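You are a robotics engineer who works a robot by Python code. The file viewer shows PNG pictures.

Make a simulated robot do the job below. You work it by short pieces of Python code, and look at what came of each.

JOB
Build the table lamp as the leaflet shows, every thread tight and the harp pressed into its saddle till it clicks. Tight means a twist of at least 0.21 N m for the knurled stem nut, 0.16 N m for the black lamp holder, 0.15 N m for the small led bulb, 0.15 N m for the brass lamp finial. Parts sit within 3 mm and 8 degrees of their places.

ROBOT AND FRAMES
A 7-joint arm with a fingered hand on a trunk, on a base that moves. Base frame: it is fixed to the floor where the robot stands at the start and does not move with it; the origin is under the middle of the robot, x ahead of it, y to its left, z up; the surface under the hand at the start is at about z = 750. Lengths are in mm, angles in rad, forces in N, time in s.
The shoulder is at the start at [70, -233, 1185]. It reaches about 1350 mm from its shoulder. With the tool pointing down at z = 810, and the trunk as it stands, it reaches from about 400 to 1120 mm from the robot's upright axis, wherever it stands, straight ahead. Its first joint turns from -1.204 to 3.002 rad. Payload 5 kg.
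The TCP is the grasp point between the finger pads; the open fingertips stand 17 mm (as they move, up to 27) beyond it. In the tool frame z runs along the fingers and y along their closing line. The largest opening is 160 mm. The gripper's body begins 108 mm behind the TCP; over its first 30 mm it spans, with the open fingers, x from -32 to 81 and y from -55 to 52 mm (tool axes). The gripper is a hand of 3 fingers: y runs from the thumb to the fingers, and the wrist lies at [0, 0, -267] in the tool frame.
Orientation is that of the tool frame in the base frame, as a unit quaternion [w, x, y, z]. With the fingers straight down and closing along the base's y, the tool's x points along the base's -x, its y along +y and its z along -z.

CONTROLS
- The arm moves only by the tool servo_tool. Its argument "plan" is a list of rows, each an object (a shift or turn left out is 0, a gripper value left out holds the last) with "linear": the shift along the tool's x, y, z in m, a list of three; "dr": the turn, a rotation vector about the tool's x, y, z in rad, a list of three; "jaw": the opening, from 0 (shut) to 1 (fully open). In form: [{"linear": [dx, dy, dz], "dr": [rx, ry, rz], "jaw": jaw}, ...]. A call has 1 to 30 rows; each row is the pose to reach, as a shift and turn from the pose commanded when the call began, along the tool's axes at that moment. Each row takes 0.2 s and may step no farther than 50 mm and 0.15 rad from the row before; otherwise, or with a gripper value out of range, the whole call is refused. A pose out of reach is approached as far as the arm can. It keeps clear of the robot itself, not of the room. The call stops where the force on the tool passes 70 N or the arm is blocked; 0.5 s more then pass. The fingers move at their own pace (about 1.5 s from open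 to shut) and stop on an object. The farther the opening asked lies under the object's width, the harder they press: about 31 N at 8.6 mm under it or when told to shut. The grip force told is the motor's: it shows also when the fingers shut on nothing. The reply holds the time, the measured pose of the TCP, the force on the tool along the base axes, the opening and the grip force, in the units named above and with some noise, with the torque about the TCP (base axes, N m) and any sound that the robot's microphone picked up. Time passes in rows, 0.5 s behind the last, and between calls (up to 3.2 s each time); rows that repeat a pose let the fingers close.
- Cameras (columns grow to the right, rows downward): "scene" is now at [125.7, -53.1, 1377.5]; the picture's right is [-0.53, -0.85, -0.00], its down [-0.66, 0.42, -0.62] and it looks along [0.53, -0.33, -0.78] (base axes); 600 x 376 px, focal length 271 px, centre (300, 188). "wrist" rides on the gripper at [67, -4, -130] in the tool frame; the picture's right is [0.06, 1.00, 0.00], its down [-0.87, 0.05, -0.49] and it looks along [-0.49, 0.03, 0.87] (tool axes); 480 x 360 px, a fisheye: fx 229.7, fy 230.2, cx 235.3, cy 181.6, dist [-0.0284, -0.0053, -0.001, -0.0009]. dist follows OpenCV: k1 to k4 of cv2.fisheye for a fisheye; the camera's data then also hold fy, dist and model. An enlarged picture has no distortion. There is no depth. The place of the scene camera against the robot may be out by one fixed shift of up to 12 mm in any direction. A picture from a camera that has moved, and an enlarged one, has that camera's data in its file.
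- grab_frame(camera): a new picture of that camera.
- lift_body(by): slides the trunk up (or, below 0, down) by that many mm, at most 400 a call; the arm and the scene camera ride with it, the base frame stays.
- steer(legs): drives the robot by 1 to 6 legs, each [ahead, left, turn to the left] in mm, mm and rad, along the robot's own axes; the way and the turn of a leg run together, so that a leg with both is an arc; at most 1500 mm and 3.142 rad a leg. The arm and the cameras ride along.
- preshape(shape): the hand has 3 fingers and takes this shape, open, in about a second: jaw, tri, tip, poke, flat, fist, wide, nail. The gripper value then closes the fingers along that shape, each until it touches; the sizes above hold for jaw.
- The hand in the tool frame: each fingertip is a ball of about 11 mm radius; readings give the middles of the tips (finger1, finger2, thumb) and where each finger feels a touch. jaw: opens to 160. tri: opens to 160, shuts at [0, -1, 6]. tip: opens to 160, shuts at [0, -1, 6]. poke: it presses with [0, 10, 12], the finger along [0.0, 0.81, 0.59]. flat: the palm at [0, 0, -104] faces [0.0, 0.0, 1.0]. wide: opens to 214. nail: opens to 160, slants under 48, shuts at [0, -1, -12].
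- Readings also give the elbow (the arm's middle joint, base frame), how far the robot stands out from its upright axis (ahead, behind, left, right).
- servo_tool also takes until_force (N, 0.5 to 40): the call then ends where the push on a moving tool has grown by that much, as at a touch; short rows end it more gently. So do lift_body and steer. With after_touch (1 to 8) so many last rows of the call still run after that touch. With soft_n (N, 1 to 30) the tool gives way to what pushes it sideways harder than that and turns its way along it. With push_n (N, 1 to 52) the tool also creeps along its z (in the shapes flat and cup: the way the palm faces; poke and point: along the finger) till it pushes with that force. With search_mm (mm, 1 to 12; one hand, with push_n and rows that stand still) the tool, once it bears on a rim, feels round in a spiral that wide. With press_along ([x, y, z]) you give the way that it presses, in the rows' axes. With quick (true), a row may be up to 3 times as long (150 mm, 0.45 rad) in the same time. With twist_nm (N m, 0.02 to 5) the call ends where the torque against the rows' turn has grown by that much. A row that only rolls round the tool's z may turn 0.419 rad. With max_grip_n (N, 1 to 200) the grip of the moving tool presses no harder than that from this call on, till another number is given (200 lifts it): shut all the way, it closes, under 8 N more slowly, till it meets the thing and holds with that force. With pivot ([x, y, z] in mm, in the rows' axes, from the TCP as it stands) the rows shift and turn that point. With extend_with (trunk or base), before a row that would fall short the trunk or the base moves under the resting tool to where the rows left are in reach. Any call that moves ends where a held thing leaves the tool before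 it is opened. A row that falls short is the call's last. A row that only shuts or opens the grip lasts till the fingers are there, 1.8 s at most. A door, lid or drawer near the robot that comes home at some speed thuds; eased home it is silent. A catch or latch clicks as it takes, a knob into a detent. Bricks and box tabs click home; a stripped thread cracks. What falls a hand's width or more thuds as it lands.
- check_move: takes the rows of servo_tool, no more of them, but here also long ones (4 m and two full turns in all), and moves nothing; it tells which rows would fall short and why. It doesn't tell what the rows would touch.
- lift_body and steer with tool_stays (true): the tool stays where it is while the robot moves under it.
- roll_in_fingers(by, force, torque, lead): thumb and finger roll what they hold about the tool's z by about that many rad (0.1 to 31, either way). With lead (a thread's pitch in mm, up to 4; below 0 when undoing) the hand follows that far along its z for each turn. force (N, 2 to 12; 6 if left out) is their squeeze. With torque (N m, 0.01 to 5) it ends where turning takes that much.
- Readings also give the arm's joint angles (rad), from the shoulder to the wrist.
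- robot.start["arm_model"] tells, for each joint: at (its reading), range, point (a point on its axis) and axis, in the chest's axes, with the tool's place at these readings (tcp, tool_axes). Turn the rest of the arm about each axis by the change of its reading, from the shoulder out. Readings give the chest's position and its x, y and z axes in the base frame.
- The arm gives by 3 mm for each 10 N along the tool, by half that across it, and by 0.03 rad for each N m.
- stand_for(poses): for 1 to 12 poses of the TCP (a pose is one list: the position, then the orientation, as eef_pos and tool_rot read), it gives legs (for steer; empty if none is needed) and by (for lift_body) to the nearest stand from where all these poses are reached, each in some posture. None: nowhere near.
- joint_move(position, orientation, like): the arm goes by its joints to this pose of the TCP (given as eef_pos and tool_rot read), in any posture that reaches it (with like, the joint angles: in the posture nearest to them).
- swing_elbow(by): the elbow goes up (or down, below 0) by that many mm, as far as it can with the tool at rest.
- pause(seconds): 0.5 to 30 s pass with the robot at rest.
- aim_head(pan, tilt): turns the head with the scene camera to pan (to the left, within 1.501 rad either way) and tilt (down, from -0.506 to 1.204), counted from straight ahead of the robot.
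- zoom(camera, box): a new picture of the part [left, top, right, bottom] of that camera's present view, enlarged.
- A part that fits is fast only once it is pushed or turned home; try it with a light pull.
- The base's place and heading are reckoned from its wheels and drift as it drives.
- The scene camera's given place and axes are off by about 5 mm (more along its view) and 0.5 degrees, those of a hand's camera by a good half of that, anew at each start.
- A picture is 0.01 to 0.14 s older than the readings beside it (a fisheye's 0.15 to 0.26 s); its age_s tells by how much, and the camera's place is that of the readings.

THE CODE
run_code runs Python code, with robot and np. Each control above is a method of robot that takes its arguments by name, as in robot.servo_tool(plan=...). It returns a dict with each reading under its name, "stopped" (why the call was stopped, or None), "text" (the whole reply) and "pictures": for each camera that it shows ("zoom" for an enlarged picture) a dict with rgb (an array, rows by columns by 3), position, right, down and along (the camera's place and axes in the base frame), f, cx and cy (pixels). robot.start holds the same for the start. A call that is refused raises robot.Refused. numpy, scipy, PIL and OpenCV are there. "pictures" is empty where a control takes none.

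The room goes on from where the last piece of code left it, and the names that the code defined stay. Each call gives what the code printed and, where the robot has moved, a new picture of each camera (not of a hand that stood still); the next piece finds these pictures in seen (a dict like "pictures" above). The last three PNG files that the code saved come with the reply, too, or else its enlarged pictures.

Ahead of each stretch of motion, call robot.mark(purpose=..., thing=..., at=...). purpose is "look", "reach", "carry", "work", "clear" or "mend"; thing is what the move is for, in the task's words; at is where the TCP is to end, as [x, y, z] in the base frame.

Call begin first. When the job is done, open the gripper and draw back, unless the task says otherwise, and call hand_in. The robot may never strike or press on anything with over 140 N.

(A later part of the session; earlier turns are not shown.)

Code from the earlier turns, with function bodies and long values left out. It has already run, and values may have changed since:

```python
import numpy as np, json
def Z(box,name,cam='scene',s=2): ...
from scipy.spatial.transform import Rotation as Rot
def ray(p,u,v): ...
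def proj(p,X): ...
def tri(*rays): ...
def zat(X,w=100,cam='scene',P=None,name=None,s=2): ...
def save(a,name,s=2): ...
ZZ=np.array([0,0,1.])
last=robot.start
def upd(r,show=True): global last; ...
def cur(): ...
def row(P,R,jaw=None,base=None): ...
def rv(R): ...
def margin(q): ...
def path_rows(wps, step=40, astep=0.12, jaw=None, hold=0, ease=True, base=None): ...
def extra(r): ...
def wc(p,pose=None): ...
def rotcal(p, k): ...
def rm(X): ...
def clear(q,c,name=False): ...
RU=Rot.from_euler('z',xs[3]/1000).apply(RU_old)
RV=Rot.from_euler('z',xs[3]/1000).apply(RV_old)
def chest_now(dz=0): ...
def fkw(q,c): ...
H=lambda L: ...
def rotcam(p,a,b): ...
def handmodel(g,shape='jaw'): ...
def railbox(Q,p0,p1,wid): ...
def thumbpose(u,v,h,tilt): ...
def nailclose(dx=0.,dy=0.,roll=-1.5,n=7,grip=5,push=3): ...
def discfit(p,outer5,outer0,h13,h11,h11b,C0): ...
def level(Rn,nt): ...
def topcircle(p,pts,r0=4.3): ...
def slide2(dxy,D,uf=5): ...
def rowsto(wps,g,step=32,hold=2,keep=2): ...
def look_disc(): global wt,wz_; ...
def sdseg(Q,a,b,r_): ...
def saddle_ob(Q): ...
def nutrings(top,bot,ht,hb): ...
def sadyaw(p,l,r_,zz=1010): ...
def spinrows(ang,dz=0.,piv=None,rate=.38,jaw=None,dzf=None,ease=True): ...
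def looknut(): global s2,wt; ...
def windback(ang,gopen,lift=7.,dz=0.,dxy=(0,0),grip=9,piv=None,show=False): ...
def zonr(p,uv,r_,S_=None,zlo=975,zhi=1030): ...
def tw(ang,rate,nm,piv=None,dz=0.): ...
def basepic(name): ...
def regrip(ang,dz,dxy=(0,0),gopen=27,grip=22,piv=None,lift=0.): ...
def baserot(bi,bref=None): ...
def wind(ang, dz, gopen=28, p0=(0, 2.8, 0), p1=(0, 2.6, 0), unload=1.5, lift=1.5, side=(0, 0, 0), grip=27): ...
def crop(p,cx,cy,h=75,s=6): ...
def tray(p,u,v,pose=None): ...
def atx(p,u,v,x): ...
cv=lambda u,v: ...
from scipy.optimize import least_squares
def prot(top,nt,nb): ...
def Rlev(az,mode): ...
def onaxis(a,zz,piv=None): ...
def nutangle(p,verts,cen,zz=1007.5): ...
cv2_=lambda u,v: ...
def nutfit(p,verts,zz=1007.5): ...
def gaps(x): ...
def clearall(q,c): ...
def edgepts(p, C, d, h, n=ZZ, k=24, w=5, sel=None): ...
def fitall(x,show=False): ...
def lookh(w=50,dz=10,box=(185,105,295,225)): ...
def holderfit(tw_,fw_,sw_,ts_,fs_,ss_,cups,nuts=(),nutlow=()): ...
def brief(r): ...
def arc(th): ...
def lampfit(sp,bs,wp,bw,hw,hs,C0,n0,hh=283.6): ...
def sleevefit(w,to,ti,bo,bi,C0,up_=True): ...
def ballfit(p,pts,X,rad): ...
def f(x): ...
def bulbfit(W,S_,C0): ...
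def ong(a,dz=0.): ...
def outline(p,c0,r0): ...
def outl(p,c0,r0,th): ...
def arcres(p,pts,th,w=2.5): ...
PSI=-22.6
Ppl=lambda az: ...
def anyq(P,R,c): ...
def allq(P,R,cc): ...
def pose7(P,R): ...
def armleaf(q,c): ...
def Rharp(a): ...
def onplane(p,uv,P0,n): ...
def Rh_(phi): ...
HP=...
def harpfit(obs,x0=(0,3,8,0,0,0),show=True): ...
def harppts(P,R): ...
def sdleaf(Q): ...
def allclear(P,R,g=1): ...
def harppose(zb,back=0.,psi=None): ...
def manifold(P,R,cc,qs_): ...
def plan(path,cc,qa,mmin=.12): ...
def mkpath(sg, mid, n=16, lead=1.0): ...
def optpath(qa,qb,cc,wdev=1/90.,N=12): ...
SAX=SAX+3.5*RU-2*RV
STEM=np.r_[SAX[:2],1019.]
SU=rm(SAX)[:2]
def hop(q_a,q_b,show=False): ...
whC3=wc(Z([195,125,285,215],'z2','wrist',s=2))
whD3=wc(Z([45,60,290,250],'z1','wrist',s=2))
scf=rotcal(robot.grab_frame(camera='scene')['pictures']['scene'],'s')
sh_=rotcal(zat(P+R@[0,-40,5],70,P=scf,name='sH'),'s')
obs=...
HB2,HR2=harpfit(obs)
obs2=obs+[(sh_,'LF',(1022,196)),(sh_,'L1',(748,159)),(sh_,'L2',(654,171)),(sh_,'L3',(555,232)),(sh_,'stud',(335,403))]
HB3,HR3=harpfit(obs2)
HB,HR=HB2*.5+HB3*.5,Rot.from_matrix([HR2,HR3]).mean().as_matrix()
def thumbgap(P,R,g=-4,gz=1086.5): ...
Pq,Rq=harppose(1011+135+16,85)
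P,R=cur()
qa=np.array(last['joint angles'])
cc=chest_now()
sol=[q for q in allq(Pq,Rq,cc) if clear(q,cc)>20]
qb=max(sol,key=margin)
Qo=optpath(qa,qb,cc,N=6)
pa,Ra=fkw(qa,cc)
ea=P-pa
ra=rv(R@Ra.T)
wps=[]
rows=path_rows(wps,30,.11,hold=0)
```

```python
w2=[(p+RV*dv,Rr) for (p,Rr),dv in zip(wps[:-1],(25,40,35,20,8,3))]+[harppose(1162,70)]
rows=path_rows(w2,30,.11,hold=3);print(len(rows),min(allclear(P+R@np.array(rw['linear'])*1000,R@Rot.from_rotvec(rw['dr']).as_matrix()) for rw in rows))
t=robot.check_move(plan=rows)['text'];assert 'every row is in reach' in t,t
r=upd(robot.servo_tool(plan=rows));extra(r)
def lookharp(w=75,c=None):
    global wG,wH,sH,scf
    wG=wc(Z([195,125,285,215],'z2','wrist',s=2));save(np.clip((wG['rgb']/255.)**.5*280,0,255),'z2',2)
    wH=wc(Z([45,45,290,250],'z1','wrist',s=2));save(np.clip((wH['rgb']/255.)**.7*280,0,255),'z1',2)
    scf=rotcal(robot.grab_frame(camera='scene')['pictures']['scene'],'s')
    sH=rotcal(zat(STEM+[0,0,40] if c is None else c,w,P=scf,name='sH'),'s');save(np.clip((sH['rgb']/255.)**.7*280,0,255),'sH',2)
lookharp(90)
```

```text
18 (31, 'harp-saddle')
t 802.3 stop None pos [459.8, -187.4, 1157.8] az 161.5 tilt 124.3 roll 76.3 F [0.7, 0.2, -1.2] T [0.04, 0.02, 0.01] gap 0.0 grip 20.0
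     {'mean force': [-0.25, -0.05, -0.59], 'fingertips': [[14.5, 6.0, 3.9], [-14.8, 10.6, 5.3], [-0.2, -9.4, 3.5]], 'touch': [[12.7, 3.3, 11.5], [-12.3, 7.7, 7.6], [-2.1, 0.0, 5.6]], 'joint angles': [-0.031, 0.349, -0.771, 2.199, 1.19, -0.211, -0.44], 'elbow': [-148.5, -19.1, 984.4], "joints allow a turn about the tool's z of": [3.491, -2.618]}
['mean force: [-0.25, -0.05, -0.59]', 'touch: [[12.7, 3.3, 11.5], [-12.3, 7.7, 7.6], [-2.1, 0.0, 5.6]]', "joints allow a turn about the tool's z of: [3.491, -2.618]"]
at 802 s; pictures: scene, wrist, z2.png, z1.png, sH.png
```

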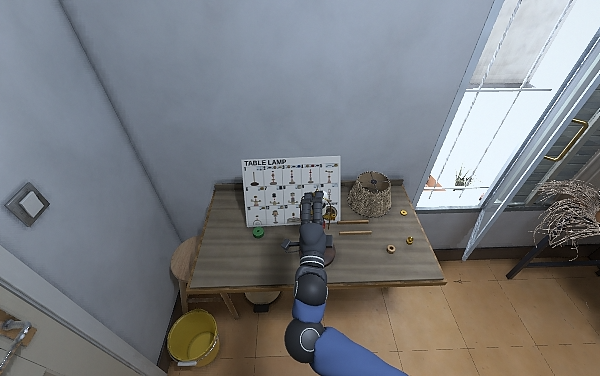

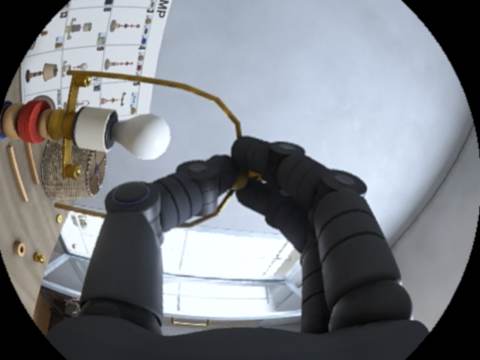

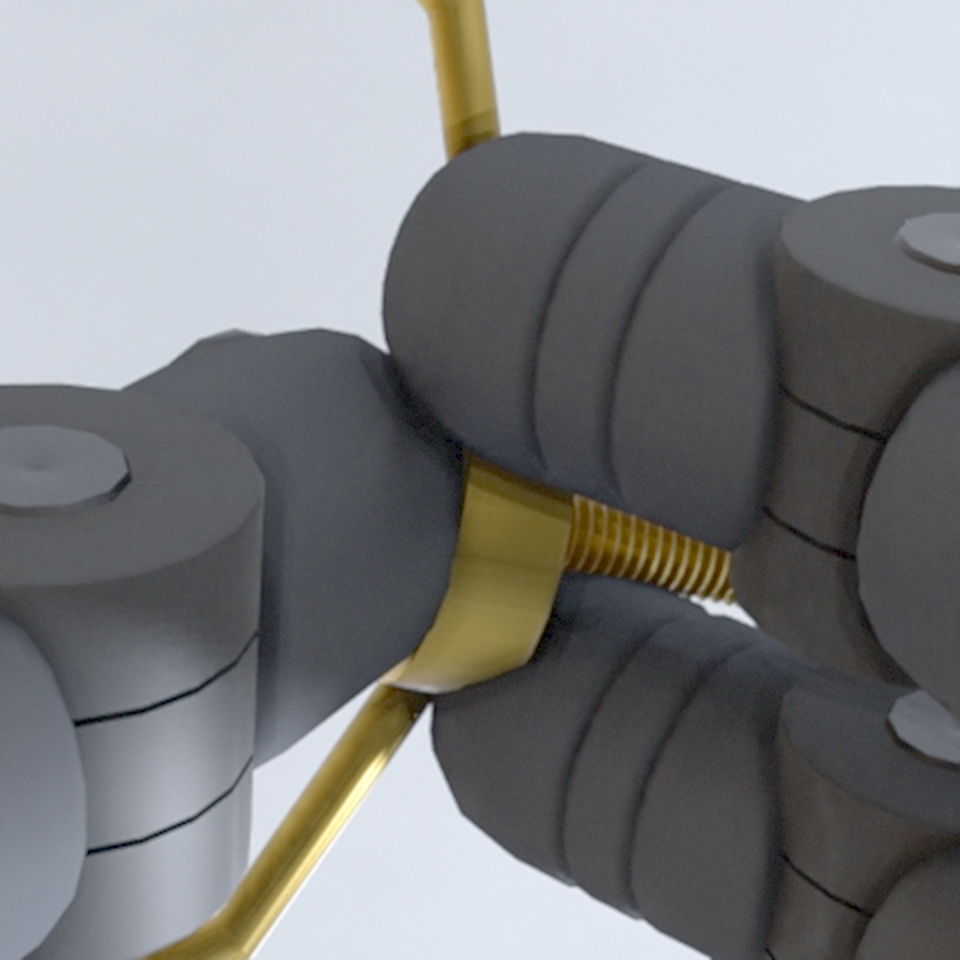

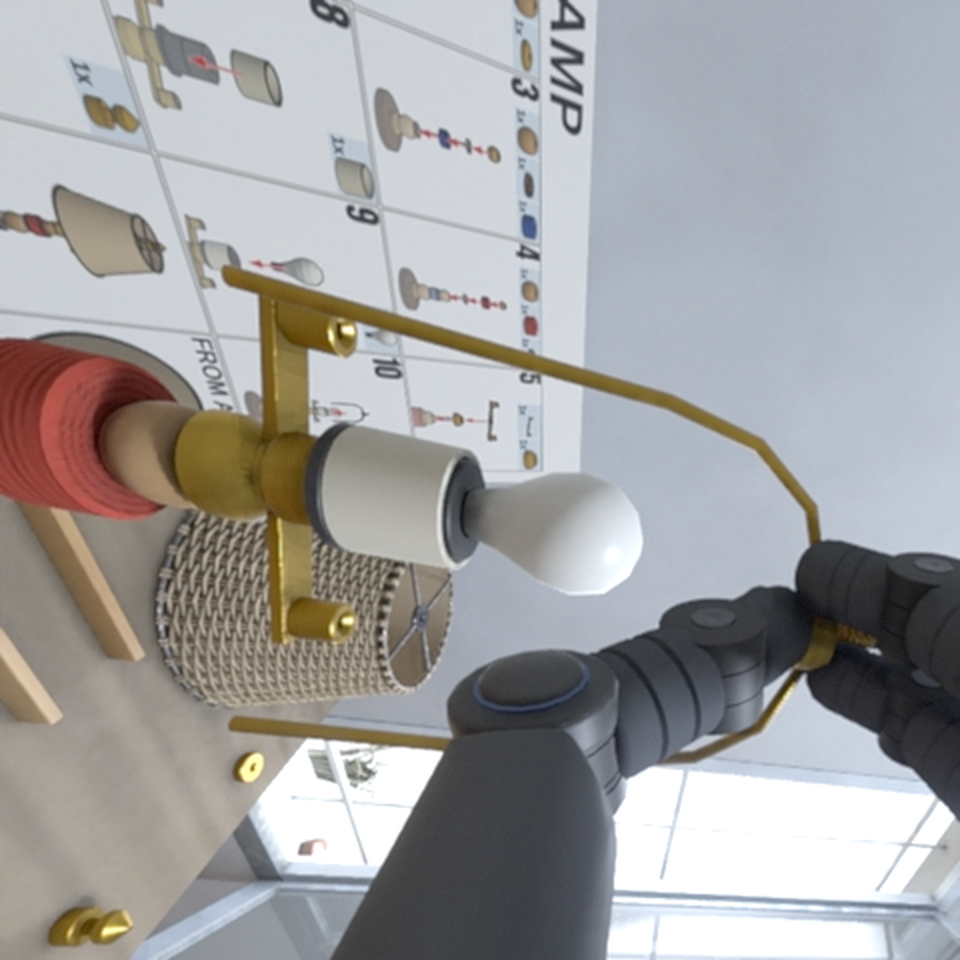

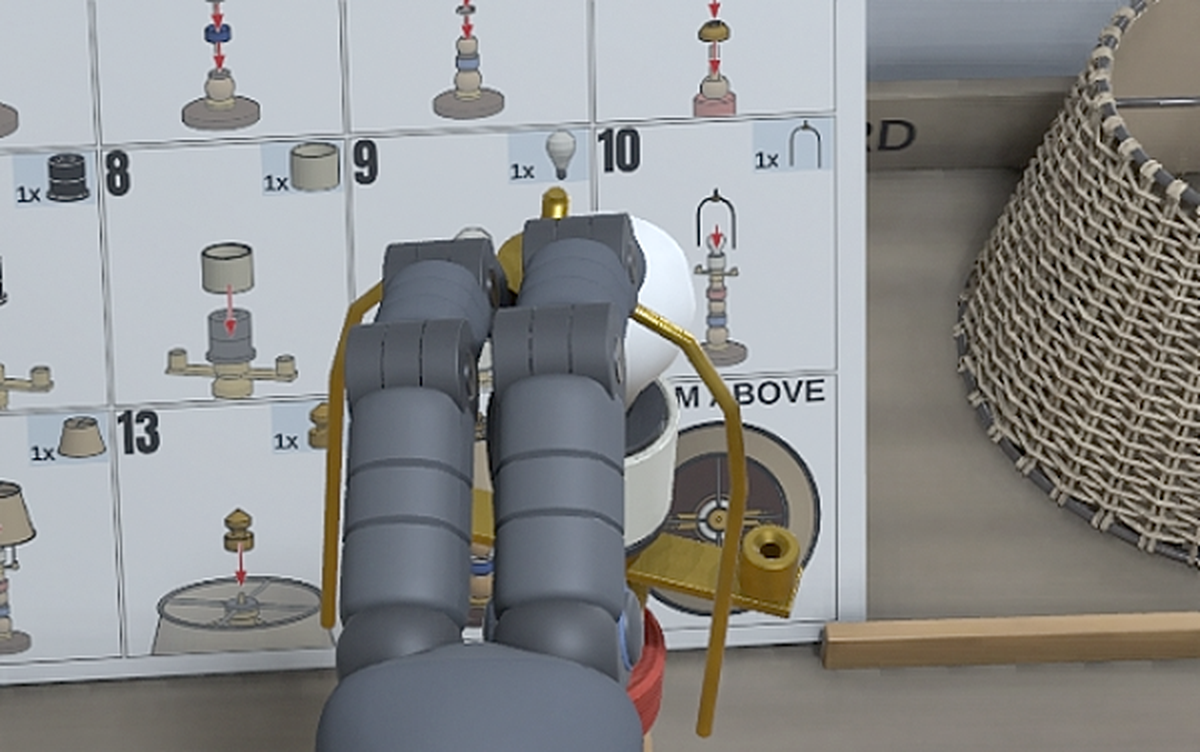

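```python
def jointfit(obs,cups,globe=(),show=True):
    P,R=cur();x0=np.r_[HB,rv(HR)*100,SAX[:2],1011,np.radians(PSI)*100,0,0,1086.5-1011]
    def f(x):
        Rr=Rot.from_rotvec(x[3:6]/100).as_matrix();out=[];cam={}
        def C_(p):
            if p.get('model')=='fisheye' or np.linalg.norm(p['position']-P)<300:return p
            return rotcam(p,x[10],x[11])
        for p,k,uv in obs:out+=list((proj(C_(p),P+R@(x[:3]+Rr@np.array(HP[k])))[0]-H([uv])[0])*(1 if k[1]=='F' else .5))
        e=np.cos(x[9]/100)*RU+np.sin(x[9]/100)*RV
        for p,sg,uv in cups:out+=list(proj(C_(p),x[6:9]+sg*48.3*e)[0]-H([uv])[0])
        for p,pts in globe:out+=list(np.array(ballfit(C_(p),pts,x[6:9]+[0,0,x[12]],22.5))*.3)
        return out+[x[10]*.05,x[11]*.05,(x[9]-np.radians(PSI)*100)*.5,(x[12]-75.5)*.1]
    rr=least_squares(f,x0);x=rr.x;Rr=Rot.from_rotvec(x[3:6]/100).as_matrix();e=np.cos(x[9]/100)*RU+np.sin(x[9]/100)*RV
    FRw,FLw=[P+R@(x[:3]+Rr@np.array(HP[k])) for k in('RF','LF')]
    if show:
        print('res',rr.fun.round(1));print('boss',x[:3].round(1),'rot',np.degrees(x[3:6]/100).round(1),'lamp',x[6:9].round(1),'psi',np.degrees(x[9]/100).round(1),'scene',x[10:12].round(1),'globe',x[12].round(1))
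        for nm,F,sg in(('left',FRw,-1),('right',FLw,1)):
            d=F-(x[6:9]+sg*48.3*e);print(nm,'foot - cup: along %.1f across %.1f up %.1f'%(d@e,d@np.cross(ZZ,e),d[2]))
        ax=R@Rr@[0,1,0];print('lean deg along %.1f across %.1f'%(np.degrees(ax@e),np.degrees(ax@np.cross(ZZ,e))))
    return x
obs=[(wH,'RF',(225,274)),(wH,'LF',(231,724)),(wH,'R1',(668,400)),(wH,'R2',(760,445)),(wH,'R3',(812,509)),(wH,'L3',(762,728)),(wH,'L2',(700,757)),
 (sH,'RF',(328,624)),(sH,'LF',(705,733)),(sH,'L1',(739,494)),(sH,'L2',(732,405)),(sH,'L3',(690,342)),(sH,'stud',(555,193))]
cups=[(wH,-1,(343,337)),(wH,1,(343,621)),(sH,1,(770,547))]
gl=[(wH,[(580,472),(620,490),(640,530),(632,572),(600,593),(560,591)])]
xj=jointfit(obs,cups,gl)
```

```text
res [-0.   0.7  0.1 -0.3  1.1  0.6 -0.3 -0.8  0.3 -0.4  0.1 -0.2 -1.4  0.5 -0.2  0.3 -0.3  0.4  0.1 -2.1  0.5  1.7 -0.9 -0.4  0.1  0.1  0.4 -1.2 -0.6
  0.9  0.7 -0.4  0.   0.  -0.2  0.2  0.1  0.   0.  -0.1 -0.1  0.1]
boss [-2.4  2.2  9.9] rot [ 10.8 -14.4  11.4] lamp [ 497.1 -262.6 1008. ] psi -22.8 scene [ 0.5 -1.7] globe 76.7
left foot - cup: along 1.4 across -77.5 up 19.4
right foot - cup: along 1.6 across -79.0 up 17.9
lean deg along 0.9 across 1.7
at 802 s; pictures: none, as the robot has not moved
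```

```python
def adoptj(x):
    global HB,HR,SAX,STEM,CUPZ,PSI,GZ,SU
    HB=x[:3].copy();HR=Rot.from_rotvec(x[3:6]/100).as_matrix();SAX=np.r_[x[6:8],0];STEM=np.r_[x[6:8],1019.];CUPZ=x[8];PSI=np.degrees(x[9]/100);GZ=x[8]+x[12];SU=rm(SAX)[:2]
adoptj(xj)
for d_ in (-6,0,4,8,11):print(d_,thumbgap(*harppose(CUPZ+135.2-d_),gz=GZ))
wps=[harppose(CUPZ+135.2+17,40),harppose(CUPZ+135.2+13,8),harppose(CUPZ+135.2+6,0)]
rows=path_rows(wps,16,.05,hold=3);print(len(rows))
r=upd(robot.servo_tool(plan=rows));extra(r)
def lookfeet():
    global wF1,wF2,wH,sH,scf
    P,R=cur();wf=wc(robot.grab_frame(camera='wrist')['pictures']['wrist']);e=np.cos(np.radians(PSI))*RU+np.sin(np.radians(PSI))*RV
    out=[]
    for sg in(-1,1):
        u,v=proj(wf,np.r_[SAX[:2],CUPZ]+sg*48.3*e)[0];out.append(wc(Z([u-25,v-25,u+25,v+25],'zf','wrist',s=1)))
    wF1,wF2=out
    save(np.clip((np.hstack([wF1['rgb'],wF2['rgb']])/255.)**.7*280,0,255),'z2',2)
    wH=wc(Z([45,45,290,250],'z1','wrist',s=2));save(np.clip((wH['rgb']/255.)**.7*280,0,255),'z1',2)
    scf=rotcal(robot.grab_frame(camera='scene')['pictures']['scene'],'s')
    sH=rotcal(zat(STEM+[0,0,60],78,P=scf,name='sH'),'s');save(np.clip((sH['rgb']/255.)**.7*280,0,255),'sH',2)
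lookfeet()
```

```text
-6 10.5
0 6.8
4 4.1
8 0.5
11 -2.2
10
t 804.4 stop None pos [492.5, -254.0, 1146.8] az 164.4 tilt 126.5 roll 74.1 F [0.0, 0.4, -0.5] T [-0.01, -0.02, 0.02] gap 0.0 grip 19.9
     {'mean force': [-0.26, 0.29, -0.65], 'fingertips': [[15.0, 5.8, 5.4], [-14.8, 10.6, 5.3], [-0.2, -9.4, 3.5]], 'touch': [[13.0, 3.9, 12.8], [-12.6, 7.9, 7.3], [-2.6, 0.4, 6.0]], 'joint angles': [0.037, 0.412, -0.707, 2.086, 1.103, -0.251, -0.302], 'elbow': [-134.8, -71.4, 996.3], "joints allow a turn about the tool's z of": [3.316, -2.793]}
['mean force: [-0.26, 0.29, -0.65]', 'touch: [[13.0, 3.9, 12.8], [-12.6, 7.9, 7.3], [-2.6, 0.4, 6.0]]', "joints allow a turn about the tool's z of: [3.316, -2.793]"]
at 804 s; pictures: scene, wrist, z2.png, z1.png, sH.png
```

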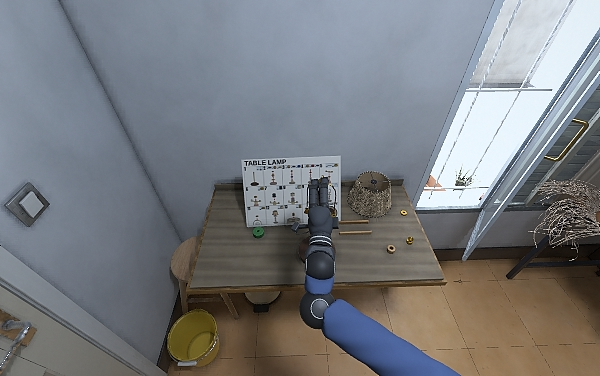

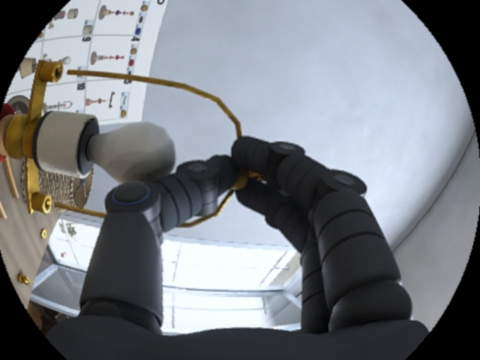

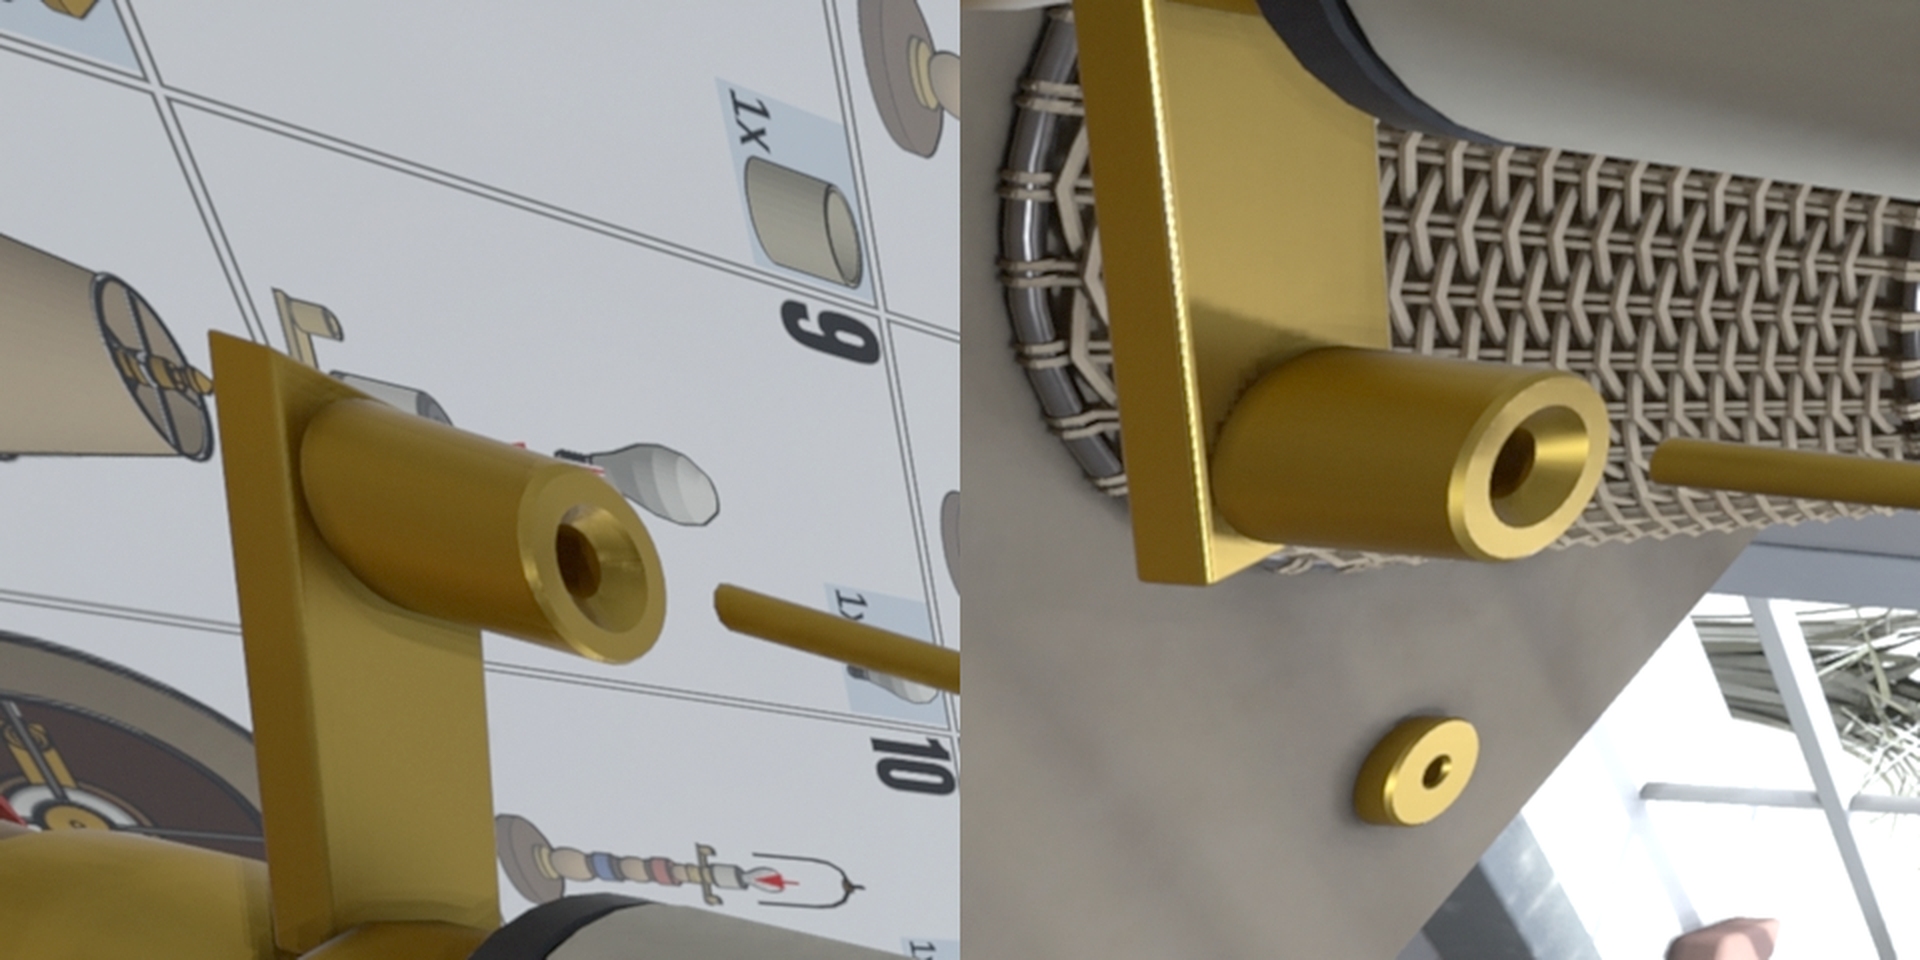

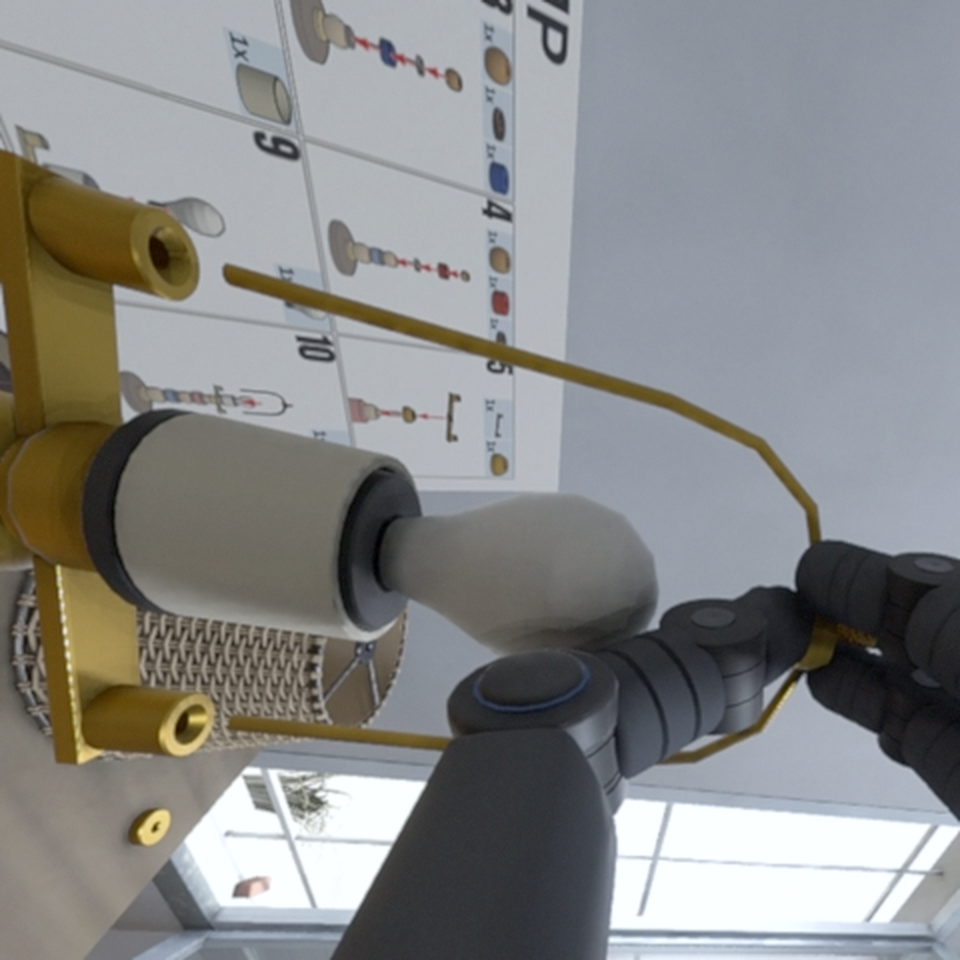

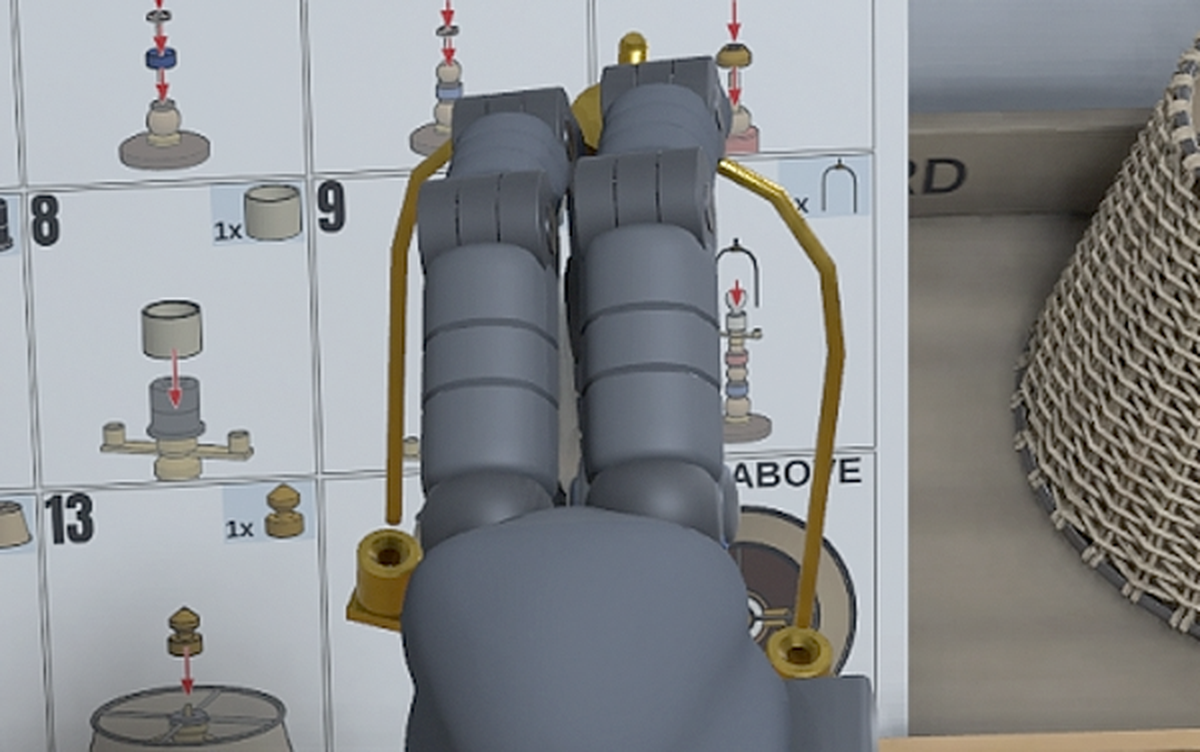

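```python
obs=[(wF1,'RF',(724,607)),(wF2,'LF',(702,461)),(wH,'R1',(668,400)),(wH,'R2',(760,445)),(wH,'R3',(812,509)),(wH,'L3',(762,728)),(wH,'L2',(700,757)),
 (sH,'RF',(394,518)),(sH,'LF',(805,624)),(sH,'L1',(836,355)),(sH,'L2',(828,268)),(sH,'L3',(782,196)),(sH,'stud',(633,42))]
cups=[(wF1,-1,(599,566)),(wF2,1,(581,465)),(sH,-1,(389,550)),(sH,1,(799,652))]
gl=[(wH,[(560,492),(615,510),(650,560),(657,600)])]
xj=jointfit(obs,cups,gl)
for nm,pw,uf,uc,usf,usc in(('left',wF1,(724,607),(599,566),(394,518),(389,550)),('right',wF2,(702,461),(581,465),(805,624),(799,652))):
    s_=rotcam(sH,xj[10],xj[11]);F,e1=tri(ray(pw,*H([uf])[0]),ray(s_,*H([usf])[0]));Cc,e2=tri(ray(pw,*H([uc])[0]),ray(s_,*H([usc])[0]));print(nm,(F-Cc).round(1),np.round(e1,1),np.round(e2,1),Cc.round(1))
```

```text
res [ 0.1  0.3 -0.2 -0.3  1.3  0.4  0.  -0.9  0.6 -0.4  0.3  0.  -1.2  0.6  0.3  0.7  0.1 -0.1  0.4 -1.   0.5  0.8 -1.1 -0.2 -0.1 -0.4  0.3  0.1 -0.4
  0.  -0.4  0.7  0.3 -0.9 -0.4 -0.  -0.3  0.2  0.  -0.1  0.8 -0.1]
boss [-2.1  2.6  9.2] rot [ 10.4 -14.5  11.4] lamp [ 495.7 -259.5 1010.2] psi -21.8 scene [ 0.  -2.2] globe 74.3
left foot - cup: along -0.1 across 4.9 up 5.8
right foot - cup: along 0.1 across 2.9 up 5.9
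lean deg along -0.1 across -0.6
left [ 1.9 -3.8  6.3] [0.1 0.1] [0. 0.] [ 540.2 -240.5 1009.3]
right [ 1.1 -2.9  5.9] [0. 0.] [0.2 0.2] [ 451.6 -279.1 1010.3]
at 804 s; pictures: none, as the robot has not moved
```

```python
adoptj(xj)
Pn,Rn=harppose(CUPZ+135.2+1.5,0);P,R=cur();print(Pn-P,np.degrees(rv(R.T@Rn)))
rows=[row(P+(Pn-P)*[.7,.7,.2],Rn),row(P+(Pn-P)*[1,1,.6],Rn)]+[row(Pn,Rn)]*3
r=upd(robot.servo_tool(plan=rows));extra(r)
lookfeet()
```

```text
[-1.27  2.14 -4.25] [0.3  1.25 0.39]
t 805.6 stop None pos [490.8, -251.5, 1141.9] az 164.1 tilt 124.9 roll 74.6 F [0.0, 0.7, 0.2] T [0.02, 0.01, -0.01] gap 0.0 grip 20.2
     {'mean force': [-0.23, 0.09, -0.4], 'fingertips': [[14.9, 6.8, 4.7], [-14.8, 10.6, 5.3], [-0.2, -9.4, 3.5]], 'touch': [[13.1, 4.0, 11.9], [-12.0, 8.1, 7.1], [-1.4, -0.8, 5.8]], 'joint angles': [0.033, 0.431, -0.719, 2.093, 1.096, -0.265, -0.281], 'elbow': [-143.7, -76.8, 999.1], "joints allow a turn about the tool's z of": [3.316, -2.793]}
['mean force: [-0.23, 0.09, -0.4]', 'touch: [[13.1, 4.0, 11.9], [-12.0, 8.1, 7.1], [-1.4, -0.8, 5.8]]', "joints allow a turn about the tool's z of: [3.316, -2.793]"]
at 806 s; pictures: scene, wrist, z2.png, z1.png, sH.png
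```

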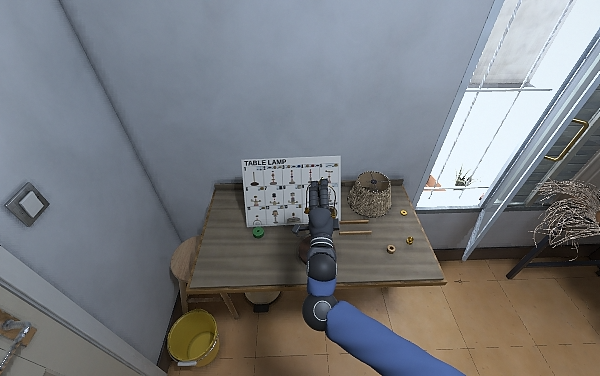

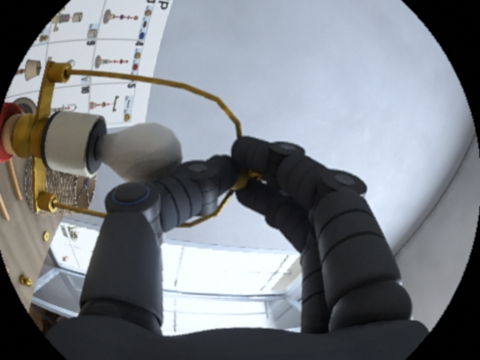

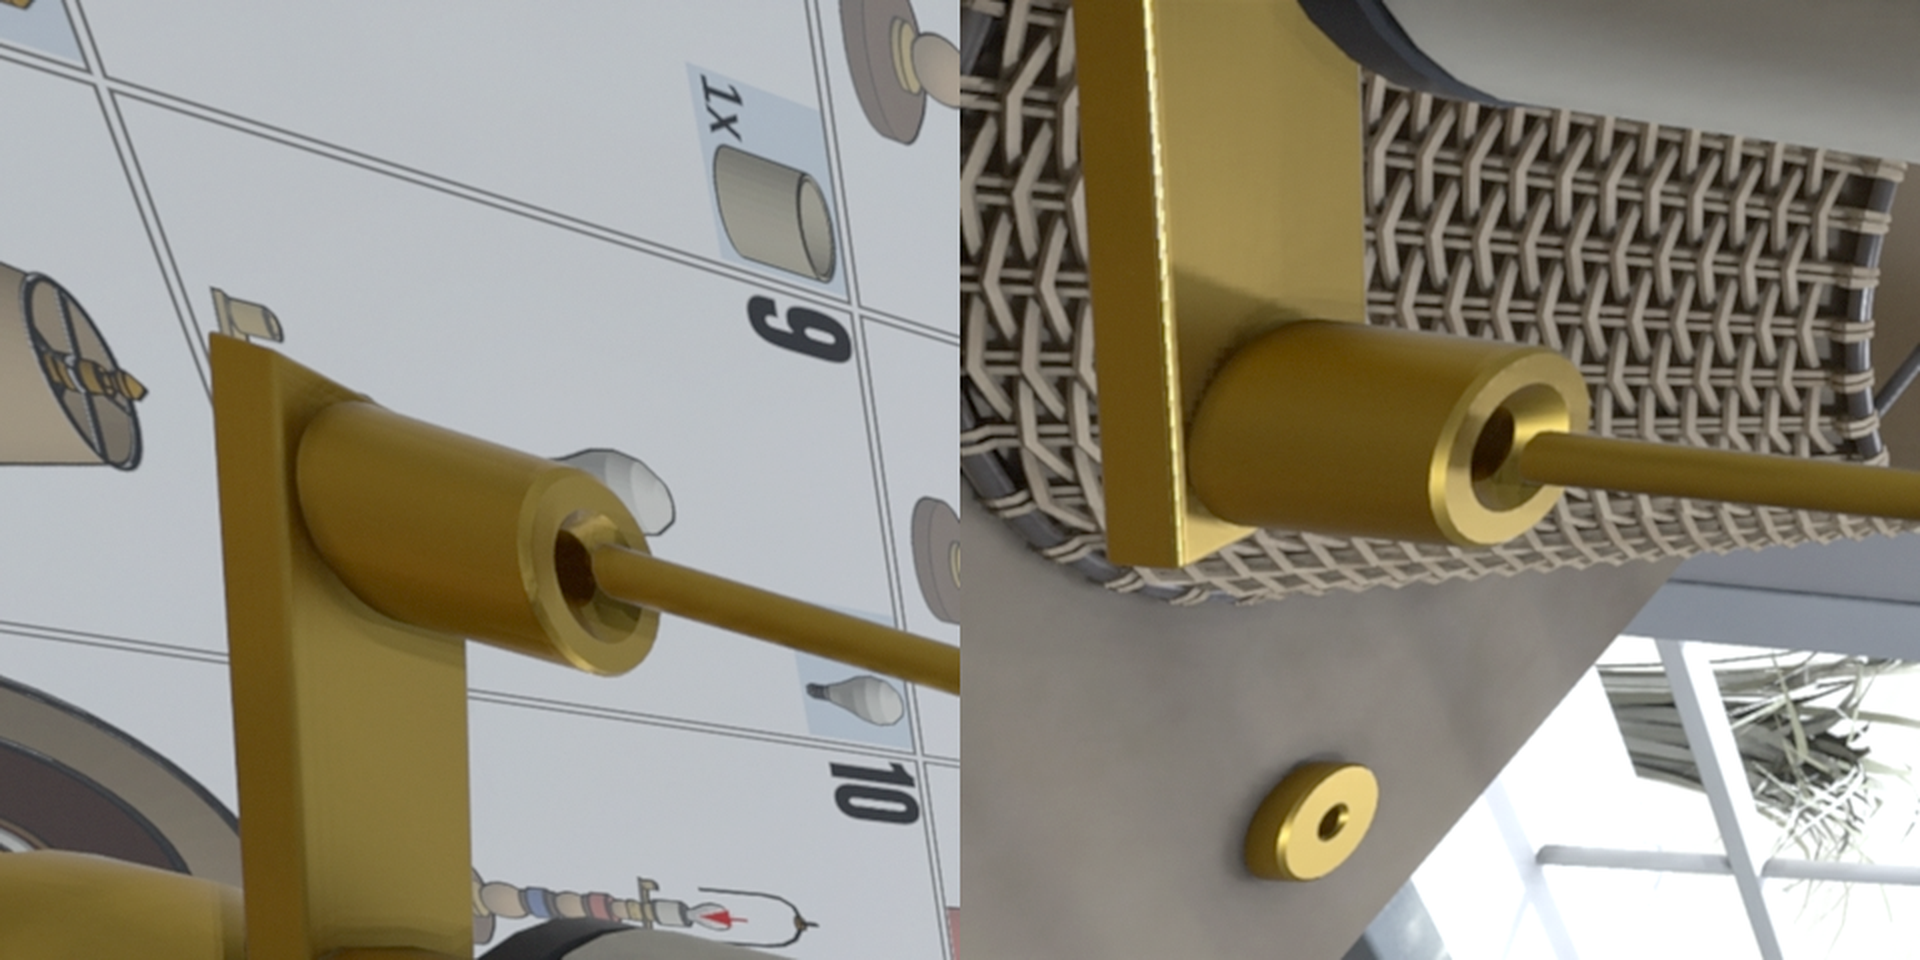

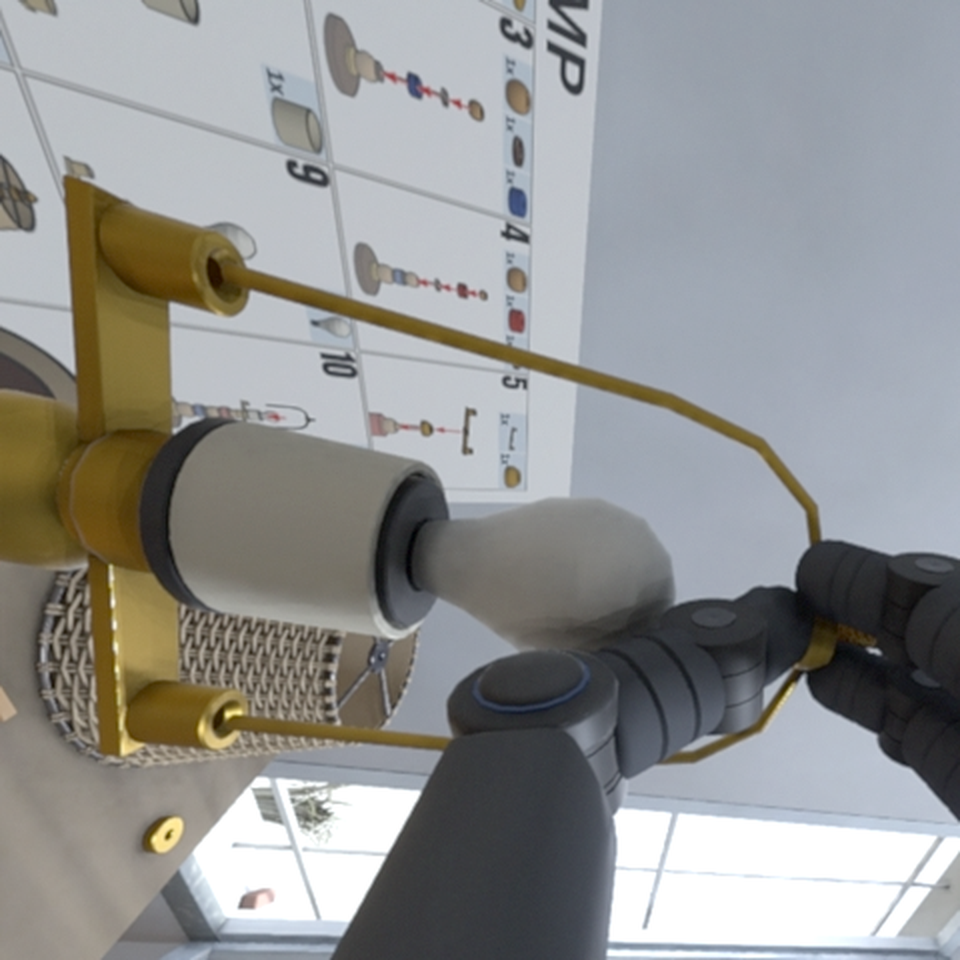

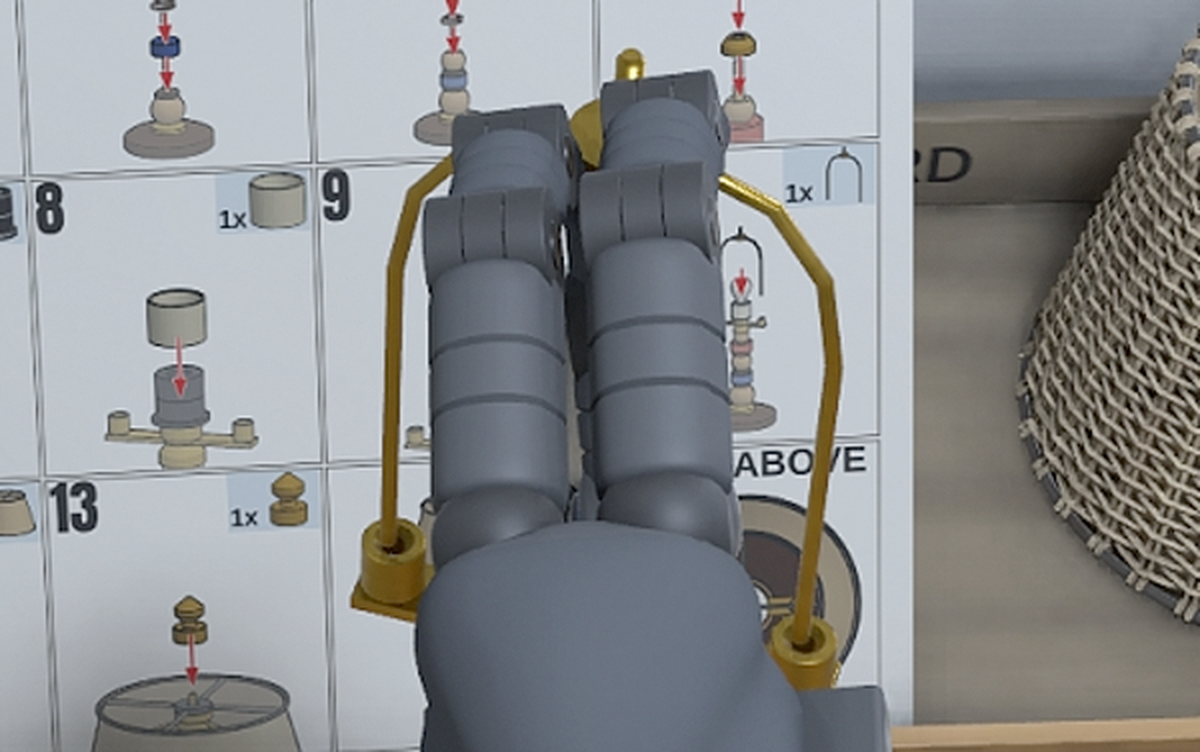

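```python
obs=[(wF1,'RF',(603,568)),(wF2,'LF',(572,457)),(wH,'R1',(668,400)),(wH,'R2',(760,445)),(wH,'R3',(812,509)),(wH,'L3',(762,728)),(wH,'L2',(700,757)),
 (sH,'RF',(389,542)),(sH,'LF',(801,637)),(sH,'L1',(834,371)),(sH,'L2',(825,284)),(sH,'L3',(778,211)),(sH,'stud',(631,58))]
cups=[(wF1,-1,(597,576)),(wF2,1,(561,447)),(sH,-1,(393,540)),(sH,1,(803,638))]
gl=[(wH,[(575,497),(630,515),(665,560),(674,598)])]
xj=jointfit(obs,cups,gl);adoptj(xj)
Pn,Rn=harppose(CUPZ+135.2,0);P,R=cur();print(Pn-P,np.degrees(rv(R.T@Rn)),[thumbgap(*harppose(CUPZ+135.2-d_),gz=GZ) for d_ in (0,4,8,11)])
```

```text
res [-0.4  0.5 -0.  -0.4  1.5  0.3  0.3 -1.   0.9 -0.4  0.4  0.1 -1.2  0.8 -0.3 -0.7  0.2  1.1  0.2 -1.4  0.7  0.5 -0.7 -0.1 -0.2 -0.1 -0.1  0.1  0.1
 -0.  -0.2 -0.3  0.1  0.5 -0.6 -0.5 -0.4  0.4 -0.  -0.1 -0.2 -0.2]
boss [-2.   2.8  8.7] rot [ 10.3 -14.5  11.5] lamp [ 495.6 -260.4 1009.5] psi -22.0 scene [-0.1 -1.6] globe 74.0
left foot - cup: along -0.4 across -2.1 up 1.7
right foot - cup: along -0.2 across -1.6 up 1.6
lean deg along 0.0 across -0.0
[ 0.61 -1.76 -1.66] [ 0.08 -0.28 -0.07] [7.8, 5.4, 2.5, -0.3]
at 806 s; pictures: none, as the robot has not moved
```

```python
P,R=cur();d=(Pn-P)*[.75,.75,0]
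robot.mark(purpose='work',thing='harp',at=[float(v) for v in P+d-[0,0,12]])
rows=[row(P+d-[0,0,k],R) for k in (.5,2,3.5,5,6.5,8,9.5,11,12)]
r=upd(robot.servo_tool(plan=rows,until_force=4));extra(r)
print('down',P[2]-cur()[0][2]);PH0=P.copy()
lookfeet()
```

```text
t 807.4 stop stopped in row 6: the force on the tool changed by as much as was asked; the commanded pose now lies on the row's line, as far along as the tool got pos [490.8, -251.5, 1137.6] az 162.5 tilt 123.4 roll 74.6 F [-0.7, 0.7, 0.1] T [0.03, 0.04, -0.06] gap 0.0 grip 19.6
     {'fingertips': [[14.9, 6.8, 4.7], [-14.9, 11.7, 4.4], [-0.2, -9.4, 3.5]], 'touch': [[13.1, 3.5, 12.0], [-12.3, 9.0, 7.2], [-2.0, -0.2, 6.4]], 'joint angles': [0.031, 0.433, -0.716, 2.086, 1.093, -0.264, -0.276], 'elbow': [-143.2, -80.1, 998.6], "joints allow a turn about the tool's z of": [3.316, -2.793], 'stopped in row 6': "the force on the tool changed by as much as was asked; the commanded pose now lies on the row's line, as far along as the tool got"}
['touch: [[13.1, 3.5, 12.0], [-12.3, 9.0, 7.2], [-2.0, -0.2, 6.4]]', "joints allow a turn about the tool's z of: [3.316, -2.793]", "stopped in row 6: the force on the tool changed by as much as was asked; the commanded pose now lies on the row's line, as far along as the tool got"]
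down 4.300000000000182
at 807 s; pictures: scene, wrist, z2.png, z1.png, sH.png
```

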